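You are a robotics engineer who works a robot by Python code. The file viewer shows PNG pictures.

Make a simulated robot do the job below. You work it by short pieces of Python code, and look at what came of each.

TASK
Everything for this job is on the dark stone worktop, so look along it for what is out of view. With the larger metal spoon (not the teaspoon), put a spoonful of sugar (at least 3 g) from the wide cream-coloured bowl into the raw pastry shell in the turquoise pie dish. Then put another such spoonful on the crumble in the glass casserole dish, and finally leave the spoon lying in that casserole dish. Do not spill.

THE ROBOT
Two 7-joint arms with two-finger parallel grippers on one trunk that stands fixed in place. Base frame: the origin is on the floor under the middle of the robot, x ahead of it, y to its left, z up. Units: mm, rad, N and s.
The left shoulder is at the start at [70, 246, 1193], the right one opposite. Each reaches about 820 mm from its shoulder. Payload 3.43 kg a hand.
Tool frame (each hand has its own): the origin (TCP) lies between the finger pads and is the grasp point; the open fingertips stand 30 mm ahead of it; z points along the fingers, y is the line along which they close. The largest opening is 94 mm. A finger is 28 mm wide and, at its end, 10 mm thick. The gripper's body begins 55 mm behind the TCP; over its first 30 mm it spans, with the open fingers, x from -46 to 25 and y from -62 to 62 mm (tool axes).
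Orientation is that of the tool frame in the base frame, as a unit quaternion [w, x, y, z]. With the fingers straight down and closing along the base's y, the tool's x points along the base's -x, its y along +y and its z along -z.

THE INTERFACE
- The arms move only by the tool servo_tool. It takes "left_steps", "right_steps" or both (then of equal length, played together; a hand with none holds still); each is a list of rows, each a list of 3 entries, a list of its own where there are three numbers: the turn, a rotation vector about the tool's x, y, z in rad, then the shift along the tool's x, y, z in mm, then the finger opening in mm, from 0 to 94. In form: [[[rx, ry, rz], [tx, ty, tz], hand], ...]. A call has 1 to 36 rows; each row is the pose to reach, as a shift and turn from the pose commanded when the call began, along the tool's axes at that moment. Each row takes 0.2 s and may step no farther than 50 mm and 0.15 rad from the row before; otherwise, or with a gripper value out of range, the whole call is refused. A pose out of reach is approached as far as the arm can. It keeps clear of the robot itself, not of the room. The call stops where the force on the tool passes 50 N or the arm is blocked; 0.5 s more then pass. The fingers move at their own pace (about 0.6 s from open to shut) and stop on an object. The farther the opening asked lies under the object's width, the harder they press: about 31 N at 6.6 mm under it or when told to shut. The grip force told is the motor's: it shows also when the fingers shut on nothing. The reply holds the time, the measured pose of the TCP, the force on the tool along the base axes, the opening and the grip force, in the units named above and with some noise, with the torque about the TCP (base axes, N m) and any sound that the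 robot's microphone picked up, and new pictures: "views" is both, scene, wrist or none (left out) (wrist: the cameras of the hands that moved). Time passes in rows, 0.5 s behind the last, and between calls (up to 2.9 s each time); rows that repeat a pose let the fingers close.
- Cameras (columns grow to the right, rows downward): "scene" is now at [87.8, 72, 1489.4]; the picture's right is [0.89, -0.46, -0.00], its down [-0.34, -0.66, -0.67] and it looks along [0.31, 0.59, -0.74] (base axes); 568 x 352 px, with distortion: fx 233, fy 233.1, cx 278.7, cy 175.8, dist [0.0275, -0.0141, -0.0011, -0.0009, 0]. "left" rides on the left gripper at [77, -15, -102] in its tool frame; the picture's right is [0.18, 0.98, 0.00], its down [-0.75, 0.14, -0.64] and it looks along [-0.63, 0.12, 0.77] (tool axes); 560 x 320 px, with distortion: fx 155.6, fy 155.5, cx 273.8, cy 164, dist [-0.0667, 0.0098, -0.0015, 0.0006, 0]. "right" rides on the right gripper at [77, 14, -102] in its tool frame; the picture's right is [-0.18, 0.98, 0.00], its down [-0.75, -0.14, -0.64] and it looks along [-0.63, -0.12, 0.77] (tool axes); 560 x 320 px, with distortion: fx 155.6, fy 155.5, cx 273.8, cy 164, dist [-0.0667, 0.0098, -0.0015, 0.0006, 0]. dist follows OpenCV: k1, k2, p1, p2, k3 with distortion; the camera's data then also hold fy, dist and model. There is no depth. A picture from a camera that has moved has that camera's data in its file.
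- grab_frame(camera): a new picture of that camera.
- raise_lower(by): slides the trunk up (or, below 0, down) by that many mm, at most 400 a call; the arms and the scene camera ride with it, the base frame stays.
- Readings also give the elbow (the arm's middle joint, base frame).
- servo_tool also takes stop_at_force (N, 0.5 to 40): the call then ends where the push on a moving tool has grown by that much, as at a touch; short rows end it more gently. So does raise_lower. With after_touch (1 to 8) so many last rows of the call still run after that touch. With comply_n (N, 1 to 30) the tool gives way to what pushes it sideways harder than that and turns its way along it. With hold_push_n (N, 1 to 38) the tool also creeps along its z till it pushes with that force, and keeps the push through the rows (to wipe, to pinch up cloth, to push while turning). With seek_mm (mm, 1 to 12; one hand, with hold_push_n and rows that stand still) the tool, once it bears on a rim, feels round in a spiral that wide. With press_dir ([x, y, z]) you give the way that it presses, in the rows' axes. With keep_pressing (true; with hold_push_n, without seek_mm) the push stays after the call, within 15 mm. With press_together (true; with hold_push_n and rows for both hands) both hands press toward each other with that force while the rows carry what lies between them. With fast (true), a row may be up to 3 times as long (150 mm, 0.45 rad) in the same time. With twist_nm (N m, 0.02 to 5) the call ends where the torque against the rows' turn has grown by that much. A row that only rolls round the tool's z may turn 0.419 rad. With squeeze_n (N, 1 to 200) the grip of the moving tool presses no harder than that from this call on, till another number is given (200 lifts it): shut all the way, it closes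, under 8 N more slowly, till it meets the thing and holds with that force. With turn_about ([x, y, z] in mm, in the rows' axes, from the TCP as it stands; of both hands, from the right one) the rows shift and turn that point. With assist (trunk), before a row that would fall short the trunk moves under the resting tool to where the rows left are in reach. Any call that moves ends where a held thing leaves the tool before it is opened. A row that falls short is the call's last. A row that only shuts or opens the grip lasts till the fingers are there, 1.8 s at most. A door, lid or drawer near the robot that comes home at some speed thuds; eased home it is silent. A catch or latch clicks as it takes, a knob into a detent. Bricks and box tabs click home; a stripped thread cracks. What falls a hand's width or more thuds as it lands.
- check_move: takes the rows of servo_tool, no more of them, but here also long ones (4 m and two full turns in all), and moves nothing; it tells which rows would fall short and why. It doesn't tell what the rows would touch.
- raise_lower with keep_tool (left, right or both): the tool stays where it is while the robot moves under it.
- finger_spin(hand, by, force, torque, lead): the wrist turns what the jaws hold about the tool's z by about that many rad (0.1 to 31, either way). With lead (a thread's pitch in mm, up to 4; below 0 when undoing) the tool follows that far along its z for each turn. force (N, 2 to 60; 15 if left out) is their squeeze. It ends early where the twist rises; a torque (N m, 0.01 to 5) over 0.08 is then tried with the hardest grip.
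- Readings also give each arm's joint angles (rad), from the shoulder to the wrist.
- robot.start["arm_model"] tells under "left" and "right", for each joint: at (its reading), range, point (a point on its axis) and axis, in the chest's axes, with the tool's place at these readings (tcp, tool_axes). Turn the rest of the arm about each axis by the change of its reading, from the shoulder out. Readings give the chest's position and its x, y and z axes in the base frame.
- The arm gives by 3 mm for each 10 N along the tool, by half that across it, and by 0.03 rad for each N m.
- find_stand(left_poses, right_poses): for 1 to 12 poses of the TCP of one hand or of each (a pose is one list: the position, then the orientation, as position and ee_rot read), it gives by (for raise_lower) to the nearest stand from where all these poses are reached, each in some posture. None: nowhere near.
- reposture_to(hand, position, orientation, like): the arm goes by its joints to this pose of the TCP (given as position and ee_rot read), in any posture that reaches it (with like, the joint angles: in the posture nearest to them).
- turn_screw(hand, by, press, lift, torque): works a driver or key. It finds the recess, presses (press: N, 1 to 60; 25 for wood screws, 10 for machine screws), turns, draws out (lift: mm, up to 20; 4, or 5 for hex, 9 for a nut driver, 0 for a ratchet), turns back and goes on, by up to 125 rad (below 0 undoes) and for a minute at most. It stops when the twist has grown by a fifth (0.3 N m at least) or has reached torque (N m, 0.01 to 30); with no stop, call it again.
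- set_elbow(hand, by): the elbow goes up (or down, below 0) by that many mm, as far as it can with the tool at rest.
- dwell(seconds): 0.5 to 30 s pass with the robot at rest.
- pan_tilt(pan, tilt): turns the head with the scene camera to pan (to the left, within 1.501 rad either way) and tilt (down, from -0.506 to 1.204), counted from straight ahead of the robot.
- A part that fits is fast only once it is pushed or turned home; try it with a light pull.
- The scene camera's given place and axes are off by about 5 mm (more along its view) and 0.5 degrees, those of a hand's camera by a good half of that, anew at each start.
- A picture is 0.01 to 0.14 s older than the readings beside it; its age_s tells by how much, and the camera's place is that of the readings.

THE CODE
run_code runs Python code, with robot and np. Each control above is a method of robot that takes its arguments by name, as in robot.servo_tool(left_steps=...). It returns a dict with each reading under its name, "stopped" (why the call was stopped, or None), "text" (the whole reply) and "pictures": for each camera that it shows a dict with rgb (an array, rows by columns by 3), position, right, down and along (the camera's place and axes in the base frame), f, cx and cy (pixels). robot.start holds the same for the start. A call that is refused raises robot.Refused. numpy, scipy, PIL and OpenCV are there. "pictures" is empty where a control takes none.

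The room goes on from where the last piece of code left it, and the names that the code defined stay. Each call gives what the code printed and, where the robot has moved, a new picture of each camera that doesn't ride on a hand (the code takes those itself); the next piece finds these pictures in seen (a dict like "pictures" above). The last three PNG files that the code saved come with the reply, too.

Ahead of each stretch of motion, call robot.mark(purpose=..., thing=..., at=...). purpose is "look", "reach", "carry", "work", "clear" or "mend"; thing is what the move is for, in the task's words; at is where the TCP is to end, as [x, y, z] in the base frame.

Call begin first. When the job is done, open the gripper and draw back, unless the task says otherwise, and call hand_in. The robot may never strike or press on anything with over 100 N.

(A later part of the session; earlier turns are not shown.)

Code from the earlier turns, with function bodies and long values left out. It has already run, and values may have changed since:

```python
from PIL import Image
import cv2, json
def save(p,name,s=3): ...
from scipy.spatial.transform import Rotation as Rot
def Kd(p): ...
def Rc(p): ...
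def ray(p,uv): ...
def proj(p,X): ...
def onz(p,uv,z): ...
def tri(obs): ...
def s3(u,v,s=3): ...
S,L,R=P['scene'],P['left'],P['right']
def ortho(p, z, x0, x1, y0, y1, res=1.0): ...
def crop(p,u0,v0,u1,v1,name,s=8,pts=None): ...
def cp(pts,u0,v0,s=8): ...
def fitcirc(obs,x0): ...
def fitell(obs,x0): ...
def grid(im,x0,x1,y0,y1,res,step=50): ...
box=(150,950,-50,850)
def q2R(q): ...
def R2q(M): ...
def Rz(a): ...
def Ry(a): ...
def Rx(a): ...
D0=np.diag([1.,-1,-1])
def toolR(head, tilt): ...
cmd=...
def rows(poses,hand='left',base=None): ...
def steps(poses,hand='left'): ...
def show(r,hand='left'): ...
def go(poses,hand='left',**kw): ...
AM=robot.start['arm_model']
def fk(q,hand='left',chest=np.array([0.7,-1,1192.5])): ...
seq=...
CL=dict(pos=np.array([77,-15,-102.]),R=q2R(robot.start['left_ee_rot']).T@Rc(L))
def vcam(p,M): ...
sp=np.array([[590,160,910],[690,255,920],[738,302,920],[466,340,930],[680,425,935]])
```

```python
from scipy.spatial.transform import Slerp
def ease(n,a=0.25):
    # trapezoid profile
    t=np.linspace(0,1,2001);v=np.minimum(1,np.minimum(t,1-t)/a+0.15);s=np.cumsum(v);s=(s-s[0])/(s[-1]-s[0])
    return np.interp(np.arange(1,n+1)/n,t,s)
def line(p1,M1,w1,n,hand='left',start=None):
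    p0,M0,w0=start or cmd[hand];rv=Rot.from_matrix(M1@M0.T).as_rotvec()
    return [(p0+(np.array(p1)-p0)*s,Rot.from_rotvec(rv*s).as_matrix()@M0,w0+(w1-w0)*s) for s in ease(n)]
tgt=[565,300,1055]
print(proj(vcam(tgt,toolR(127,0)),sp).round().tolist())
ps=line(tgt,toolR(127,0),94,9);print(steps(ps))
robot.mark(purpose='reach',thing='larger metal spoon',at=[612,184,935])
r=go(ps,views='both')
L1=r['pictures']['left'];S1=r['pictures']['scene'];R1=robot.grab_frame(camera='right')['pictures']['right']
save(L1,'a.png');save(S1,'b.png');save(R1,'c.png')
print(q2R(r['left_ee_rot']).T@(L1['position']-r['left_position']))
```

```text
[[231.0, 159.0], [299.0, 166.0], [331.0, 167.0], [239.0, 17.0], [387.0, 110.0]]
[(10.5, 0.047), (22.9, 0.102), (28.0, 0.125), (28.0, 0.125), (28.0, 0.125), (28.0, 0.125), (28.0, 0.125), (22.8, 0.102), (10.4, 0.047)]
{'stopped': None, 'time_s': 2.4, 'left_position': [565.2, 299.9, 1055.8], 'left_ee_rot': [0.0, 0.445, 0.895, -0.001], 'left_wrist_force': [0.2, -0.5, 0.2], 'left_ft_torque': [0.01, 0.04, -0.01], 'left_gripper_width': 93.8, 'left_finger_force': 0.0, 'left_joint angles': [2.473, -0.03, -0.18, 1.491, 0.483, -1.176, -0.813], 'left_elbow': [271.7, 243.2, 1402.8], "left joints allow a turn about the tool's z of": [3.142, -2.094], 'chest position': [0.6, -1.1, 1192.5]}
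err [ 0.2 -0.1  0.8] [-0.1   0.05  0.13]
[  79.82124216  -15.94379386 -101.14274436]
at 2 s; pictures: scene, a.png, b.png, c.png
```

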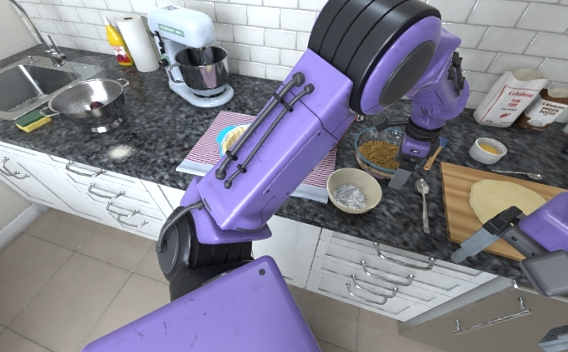

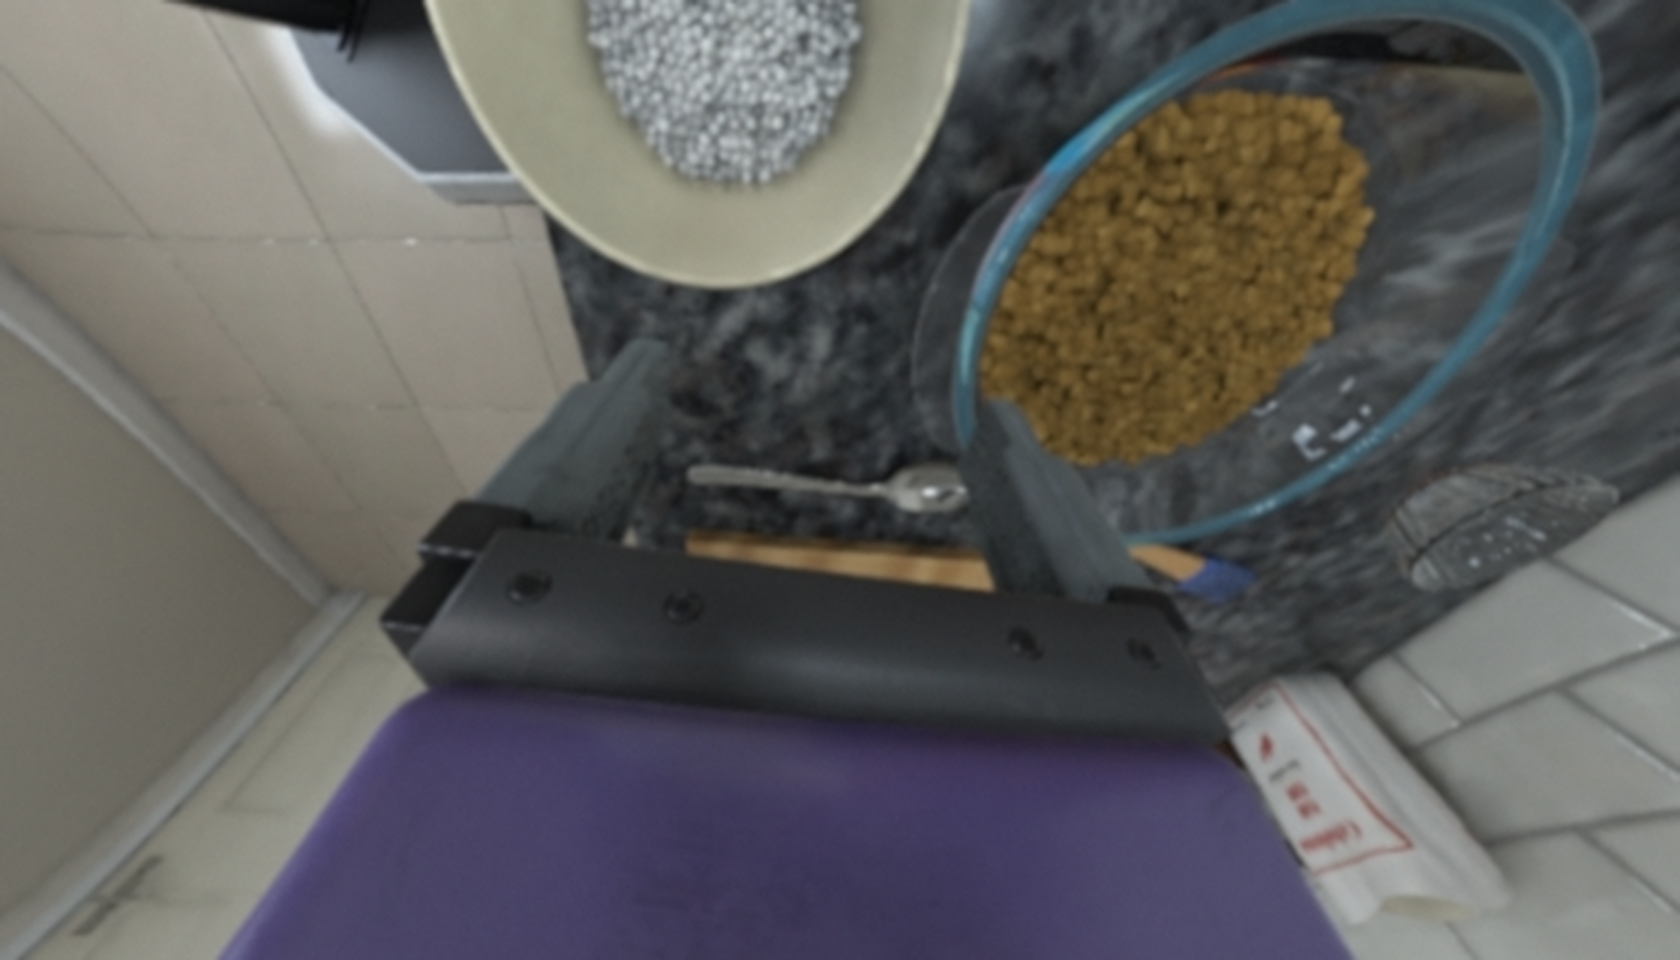

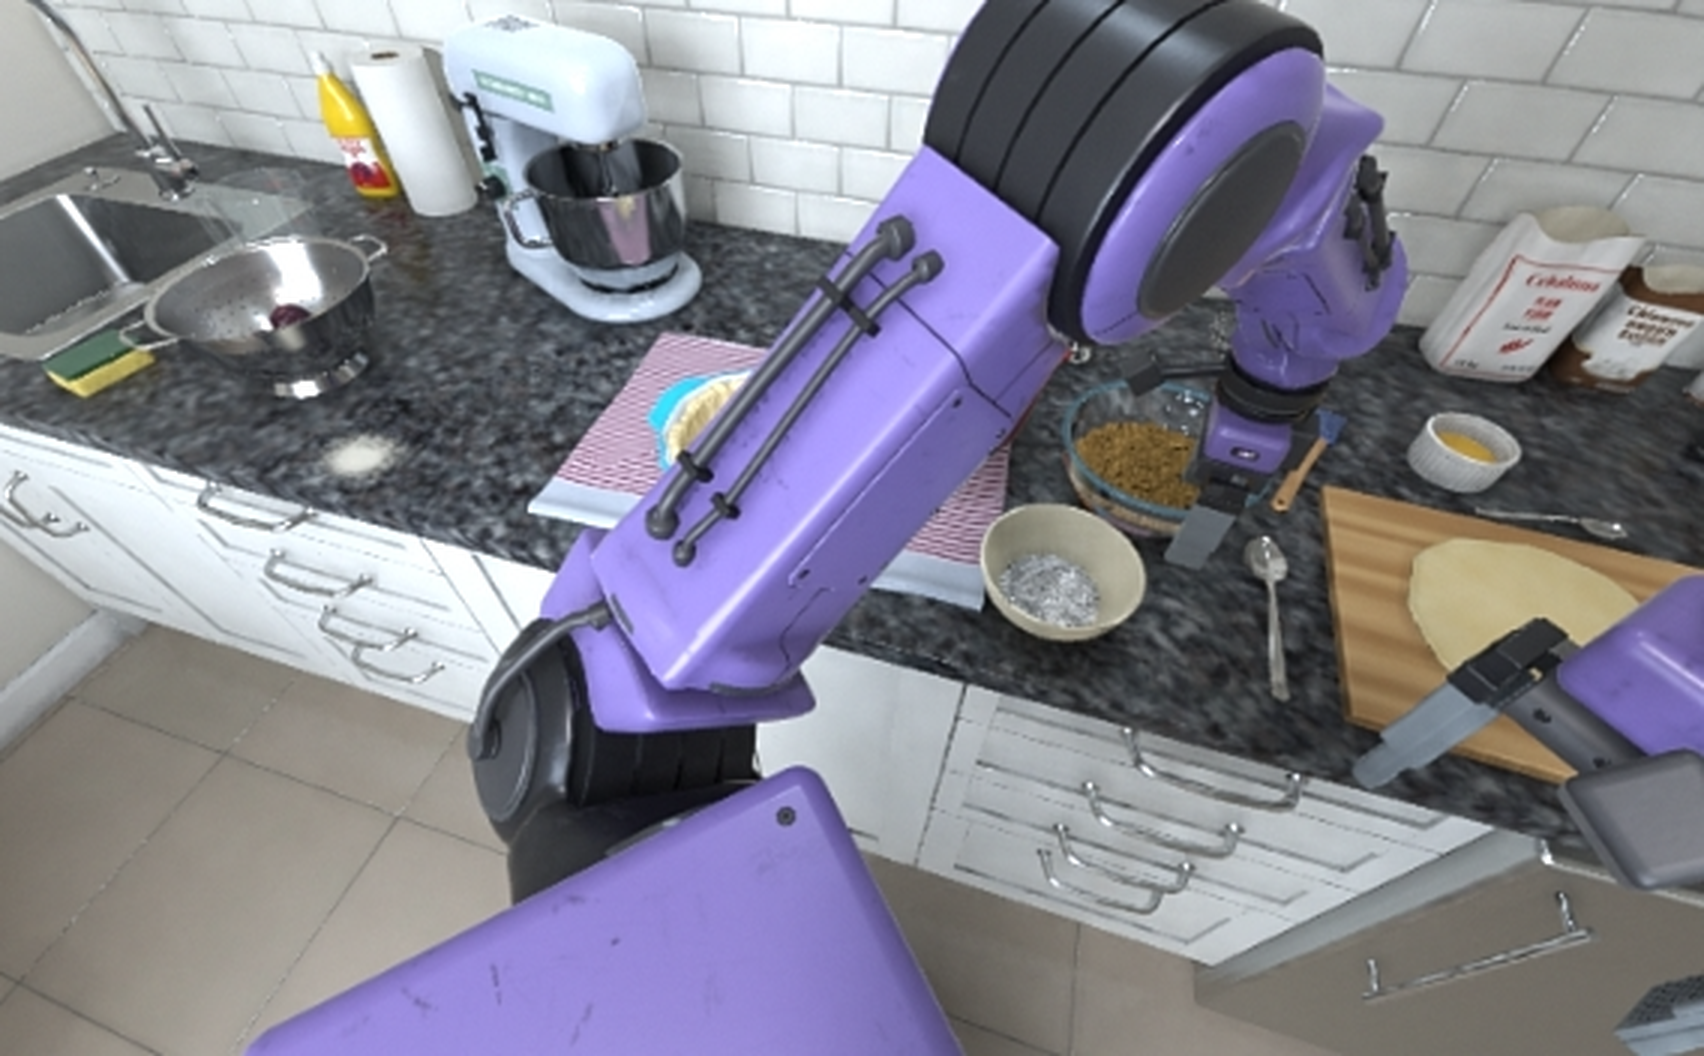

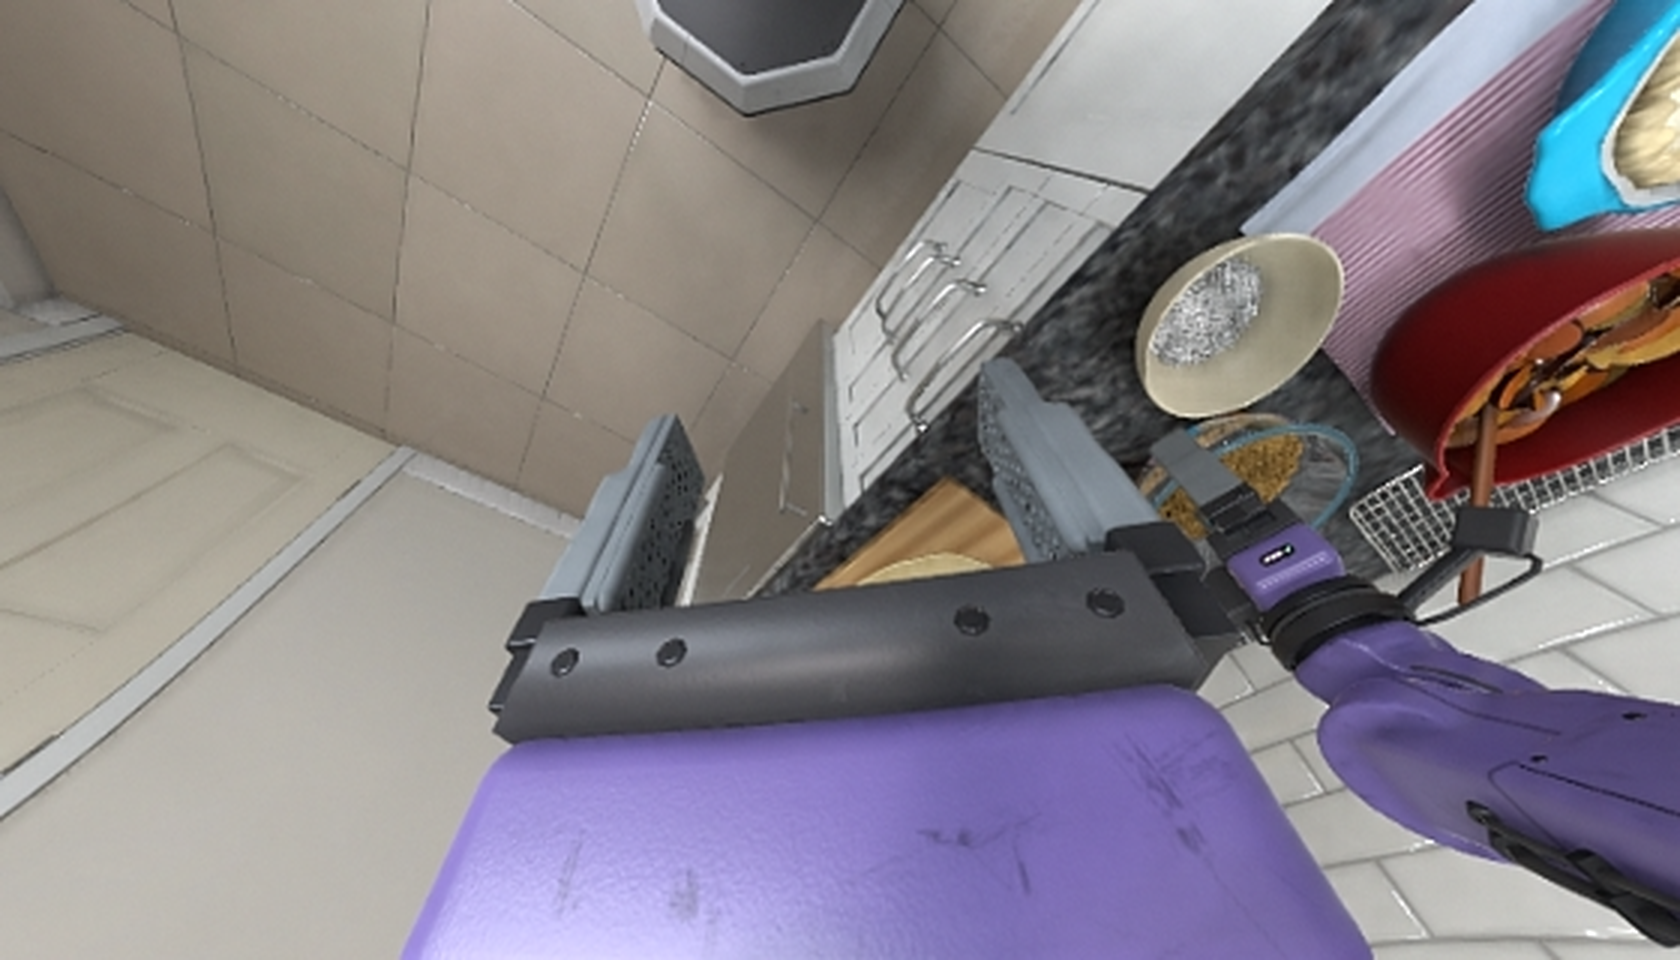

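```python
def avg(c,n=6):
    rs=[robot.grab_frame(camera=c) for i in range(n)]
    ps=[r['pictures'][c] for r in rs]
    p=dict(ps[0]);p['rgb']=np.mean([q['rgb'] for q in ps],0).round().astype(np.uint8)
    for k in('position','right','down','along'): p[k]=np.mean([q[k] for q in ps],0)
    p['sd']=np.std([q['position'] for q in ps],0)
    return p
print(robot.grab_frame(camera='left').keys())
L1=avg('left');S1=avg('scene');R1=avg('right');print(L1['position'],L1['sd'],S1['position'],R1['position'])
pose1=(np.array(r['left_position']),q2R(r['left_ee_rot']))
crop(L1,215,135,345,200,'a.png',12)
crop(S1,400,170,450,240,'b.png',14)
crop(R1,375,135,475,225,'c.png',10)
```

```text
dict_keys(['stopped', 'text', 'taken', 'pictures'])
[ 504.4  354.1 1156.9] [5.68434189e-14 5.68434189e-14 2.27373675e-13] [  87.8   71.9 1489.4] [ 282.5   38.3 1321.8]
at 2 s; pictures: a.png, b.png, c.png
```

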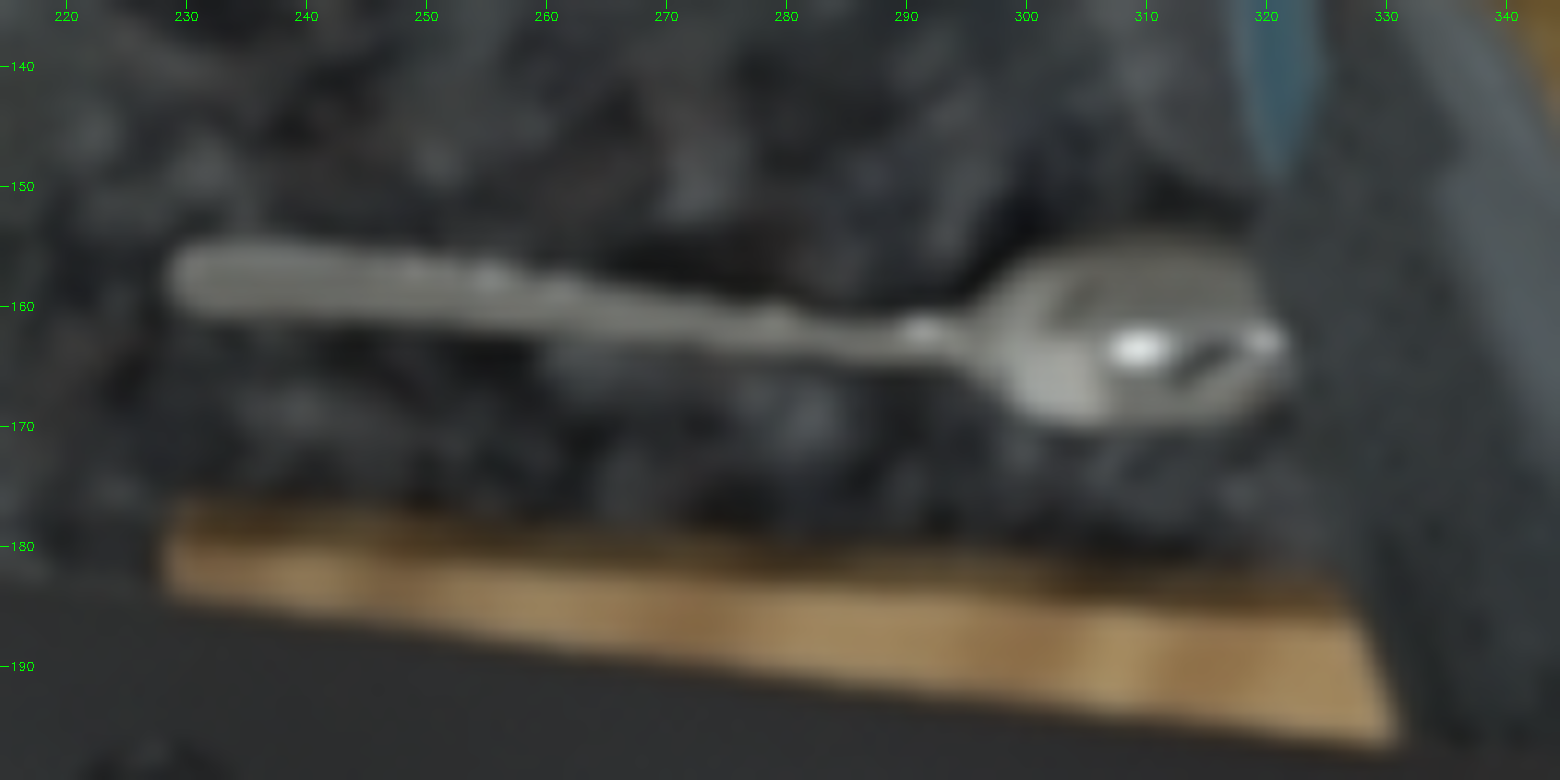

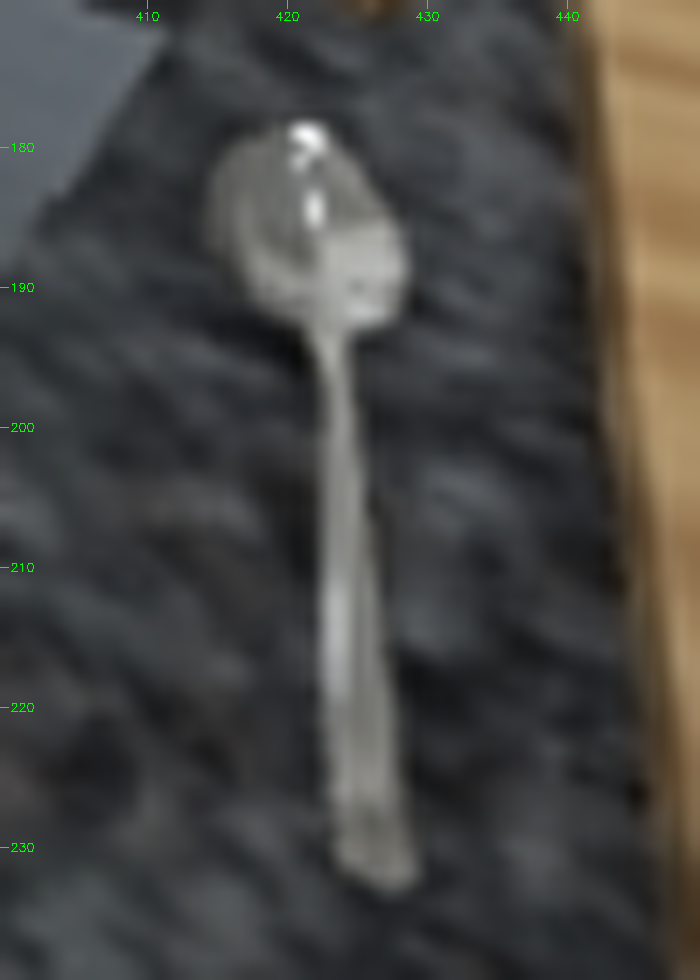

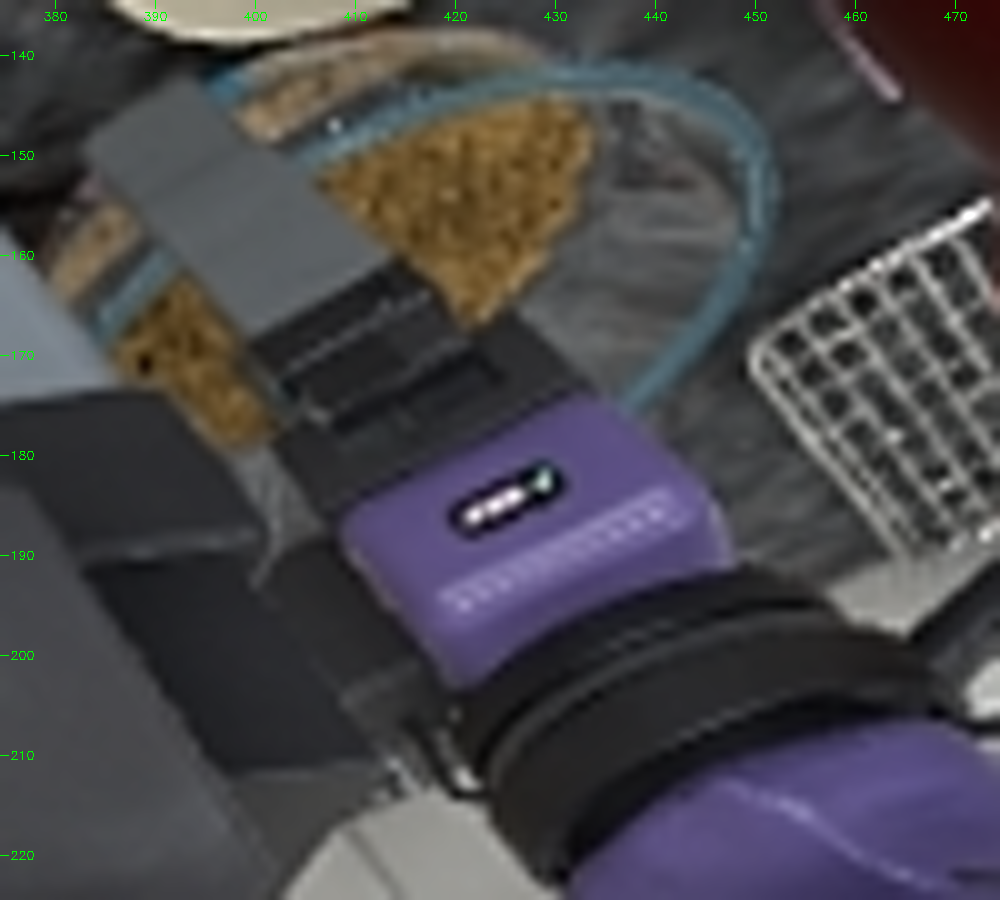

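```python
eL,nL,tL=cp([(165,277),(960,340),(1298,350)],215,135,12)
eS,nS,tS=cp([(385,893),(330,340),(285,122)],400,170,14)
for a,b in((eL,eS),(nL,nS),(tL,tS)): print(tri([(L1,a),(S1,b)]))
print(tri([(L1,eL),(L,s3(448,457))]))
print('board corner',tri([(L1,cp([(163,595)],215,135,12)[0]),(S,s3(1348,716)),(L,s3(410,484)),(R,s3(946,479))]))
E=tri([(L1,eL),(S1,eS)])[0];T=tri([(L1,tL),(S1,tS)])[0]
d=(T-E);d[2]=0;d/=np.linalg.norm(d);n=np.array([-d[1],d[0],0]);print(np.degrees(np.arctan2(d[1],d[0])))
g=L1['rgb'].astype(float).mean(2)
for u in range(230,324,4):
    col=g[150:174,u];thr=80
    vs=np.linspace(0,23,231);c=np.interp(vs,np.arange(24),col);idx=np.where(c>thr)[0]
    if len(idx)==0: continue
    v0,v1=vs[idx[0]]+150,vs[idx[-1]]+150
    v=ray(L1,np.array([u,(v0+v1)/2]));o=L1['position'];X=o+v*((E-o)@n)/(v@n)
    print(u,round(v0,1),round(v1,1),'s',round((X-E)@d,1),'z',round(X[2],1))
```

```text
(array([582.9, 159.3, 913.8]), [array([0.2, 0.9]), array([-0.8,  0.2])])
(array([674.2, 253.4, 924.1]), [array([0.2, 0.7]), array([-0.5,  0.2])])
(array([702.4, 296.4, 936.7]), [array([0.3, 0.9]), array([-0.6,  0.3])])
(array([579.9, 163.1, 918.1]), [array([-0.3,  0.3]), array([ 0.5, -0.1])])
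board corner (array([617.2, 116.9, 922.3]), [array([ 0.4, -3.6]), array([1.8, 1.3]), array([-1.8,  1.4]), array([1. , 0.4])])
48.92372885869054
230 155.4 159.7 s 2.3 z 910.6
234 154.5 160.6 s 10.5 z 910.8
238 154.6 160.5 s 18.6 z 911.0
242 155.2 160.7 s 27.0 z 912.5
246 155.7 160.8 s 35.1 z 913.7
250 155.8 161.1 s 43.2 z 914.6
254 156.2 161.5 s 51.3 z 916.0
258 156.9 161.8 s 59.4 z 917.8
262 157.5 162.8 s 67.4 z 920.5
266 158.7 163.4 s 75.3 z 923.5
270 159.5 163.1 s 83.0 z 924.5
274 160.0 163.7 s 90.7 z 926.3
278 160.2 164.0 s 98.3 z 927.3
282 161.1 170.3 s 105.5 z 938.0
286 161.7 164.5 s 113.3 z 930.6
290 160.9 164.6 s 120.9 z 929.7
294 160.8 165.1 s 128.4 z 930.5
298 158.6 168.2 s 135.8 z 932.0
302 156.5 170.3 s 143.3 z 932.2
306 155.9 170.5 s 150.9 z 931.8
310 155.7 170.2 s 158.5 z 931.2
314 155.8 170.0 s 166.1 z 931.3
318 156.6 168.8 s 173.7 z 930.9
322 162.5 165.9 s 180.2 z 935.4
at 2 s; pictures: none, as the robot has not moved
```

```python
hd=45.8;d=np.array([np.cos(np.radians(hd)),np.sin(np.radians(hd)),0]);E=np.array([582.5,160.5,910])
Mg=toolR(hd,20);corner=np.array([-10,0,30.])
pg=E+52*d+[0,0,1]-Mg@corner;print(pg)
pre=pg+[0,0,60]
print(proj(vcam(pre,Mg),np.array([E,E+132*d+[0,0,13],E+195*d+[0,0,13]])))
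ps=line(pre,Mg,50,13);print(steps(ps))
print(robot.check_move(left_steps=rows(ps))['text'])
robot.mark(purpose='reach',thing='larger metal spoon',at=pg.tolist())
r=go(ps)
pose2=(np.array(r['left_position']),q2R(r['left_ee_rot']))
L2=avg('left');S2=avg('scene');R2=avg('right')
save(L2,'a.png');save(S2,'b.png');save(R2,'c.png')
```

```text
[618.15045912 197.16017161 942.61098006]
[[263.45122653 171.77256698]
 [280.83160883  72.75620478]
 [291.73472073   9.78120722]]
[(3.6, 0.042), (7.3, 0.084), (10.9, 0.124), (11.9, 0.136), (11.9, 0.136), (11.9, 0.136), (11.9, 0.136), (11.9, 0.136), (11.9, 0.136), (11.9, 0.136), (10.9, 0.124), (7.3, 0.083), (3.6, 0.041)]
every row is in reach
{'stopped': None, 'time_s': 5.6, 'left_position': [617.3, 196.3, 1001.2], 'left_ee_rot': [-0.068, 0.907, 0.383, 0.161], 'left_wrist_force': [-0.9, 0.2, 0.0], 'left_ft_torque': [0.0, 0.0, -0.03], 'left_gripper_width': 51.0, 'left_finger_force': 0.1, 'left_joint angles': [2.335, -0.213, 0.056, 1.428, -0.073, -0.836, -1.716], 'left_elbow': [295.6, 183.1, 1366.6], "left joints allow a turn about the tool's z of": [1.92, -0.524], 'chest position': [0.7, -1.1, 1192.5]}
err [-0.9 -0.9 -1.4] [ 0.1  -0.09 -0.01]
at 6 s; pictures: scene, a.png, b.png, c.png
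```

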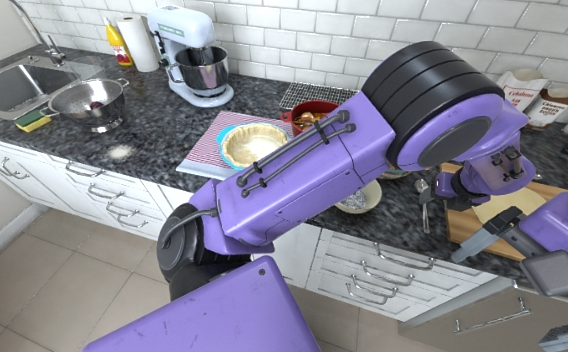

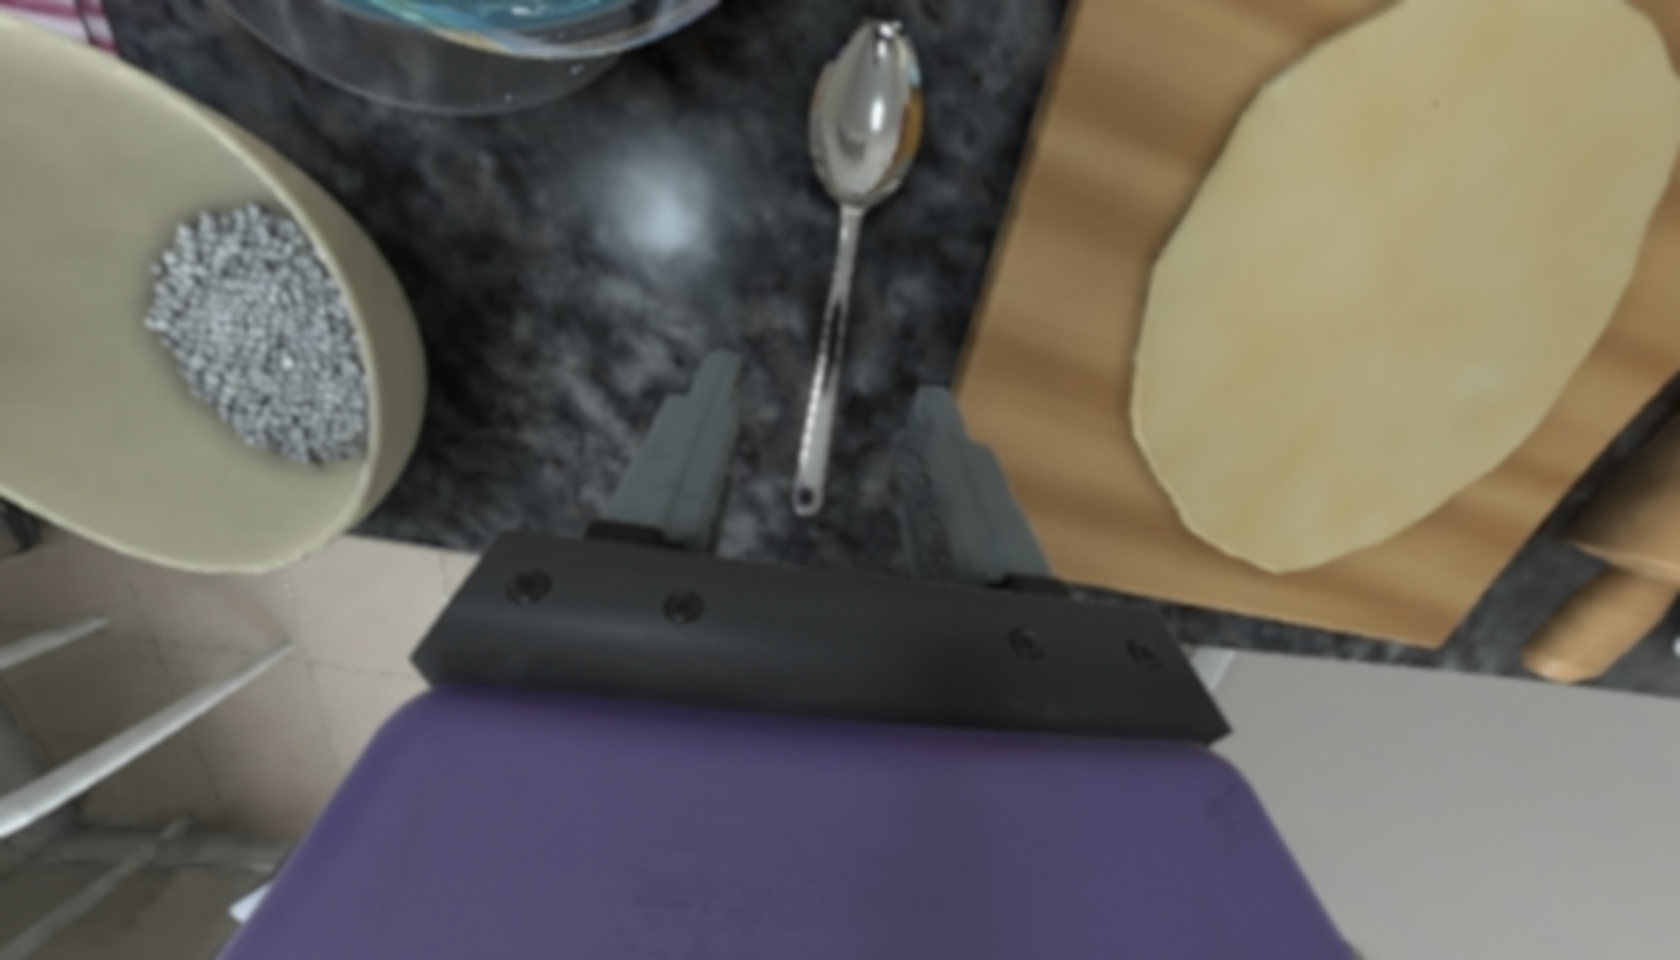

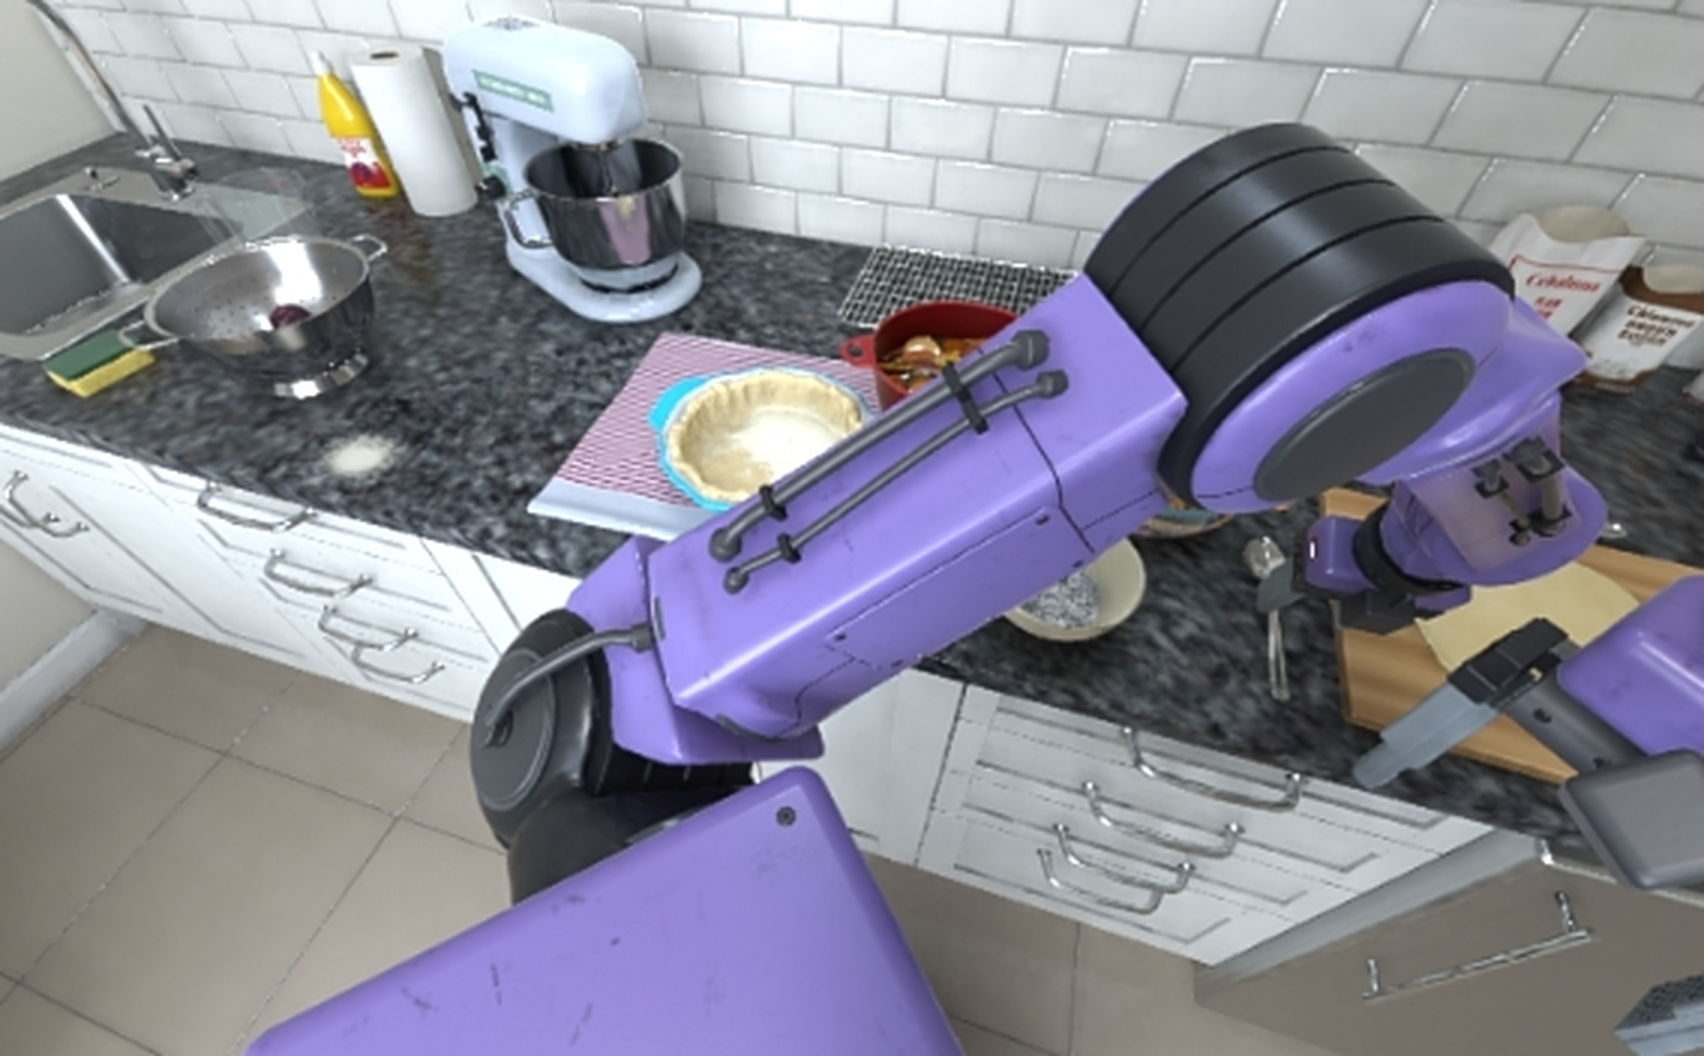

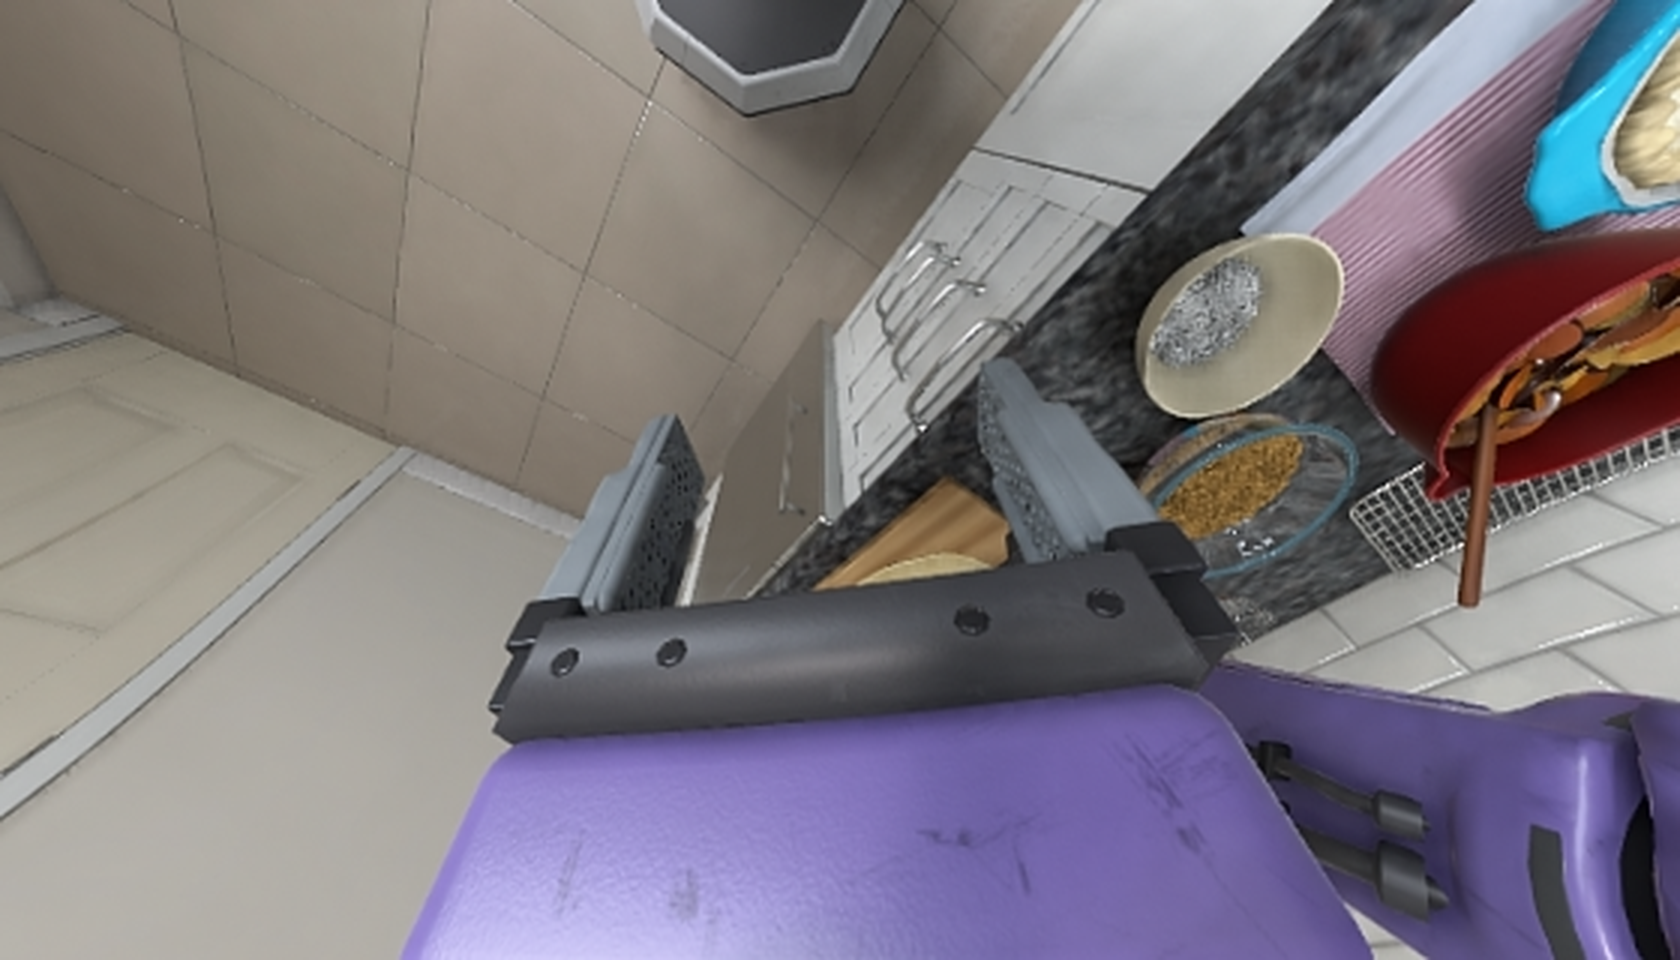

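```python
box=(380,820,80,460)
ims=[grid(ortho(p,912,*box,res=0.5),*box,0.5) for p in (L2,L1)]
Image.fromarray(np.hstack(ims)).save('a.png')
ims=[grid(ortho(p,912,*box,res=0.5),*box,0.5) for p in (S,R2)]
Image.fromarray(np.hstack(ims)).save('b.png')
crop(L2,215,0,335,185,'c.png',7)
```

```text
at 6 s; pictures: a.png, b.png, c.png
```

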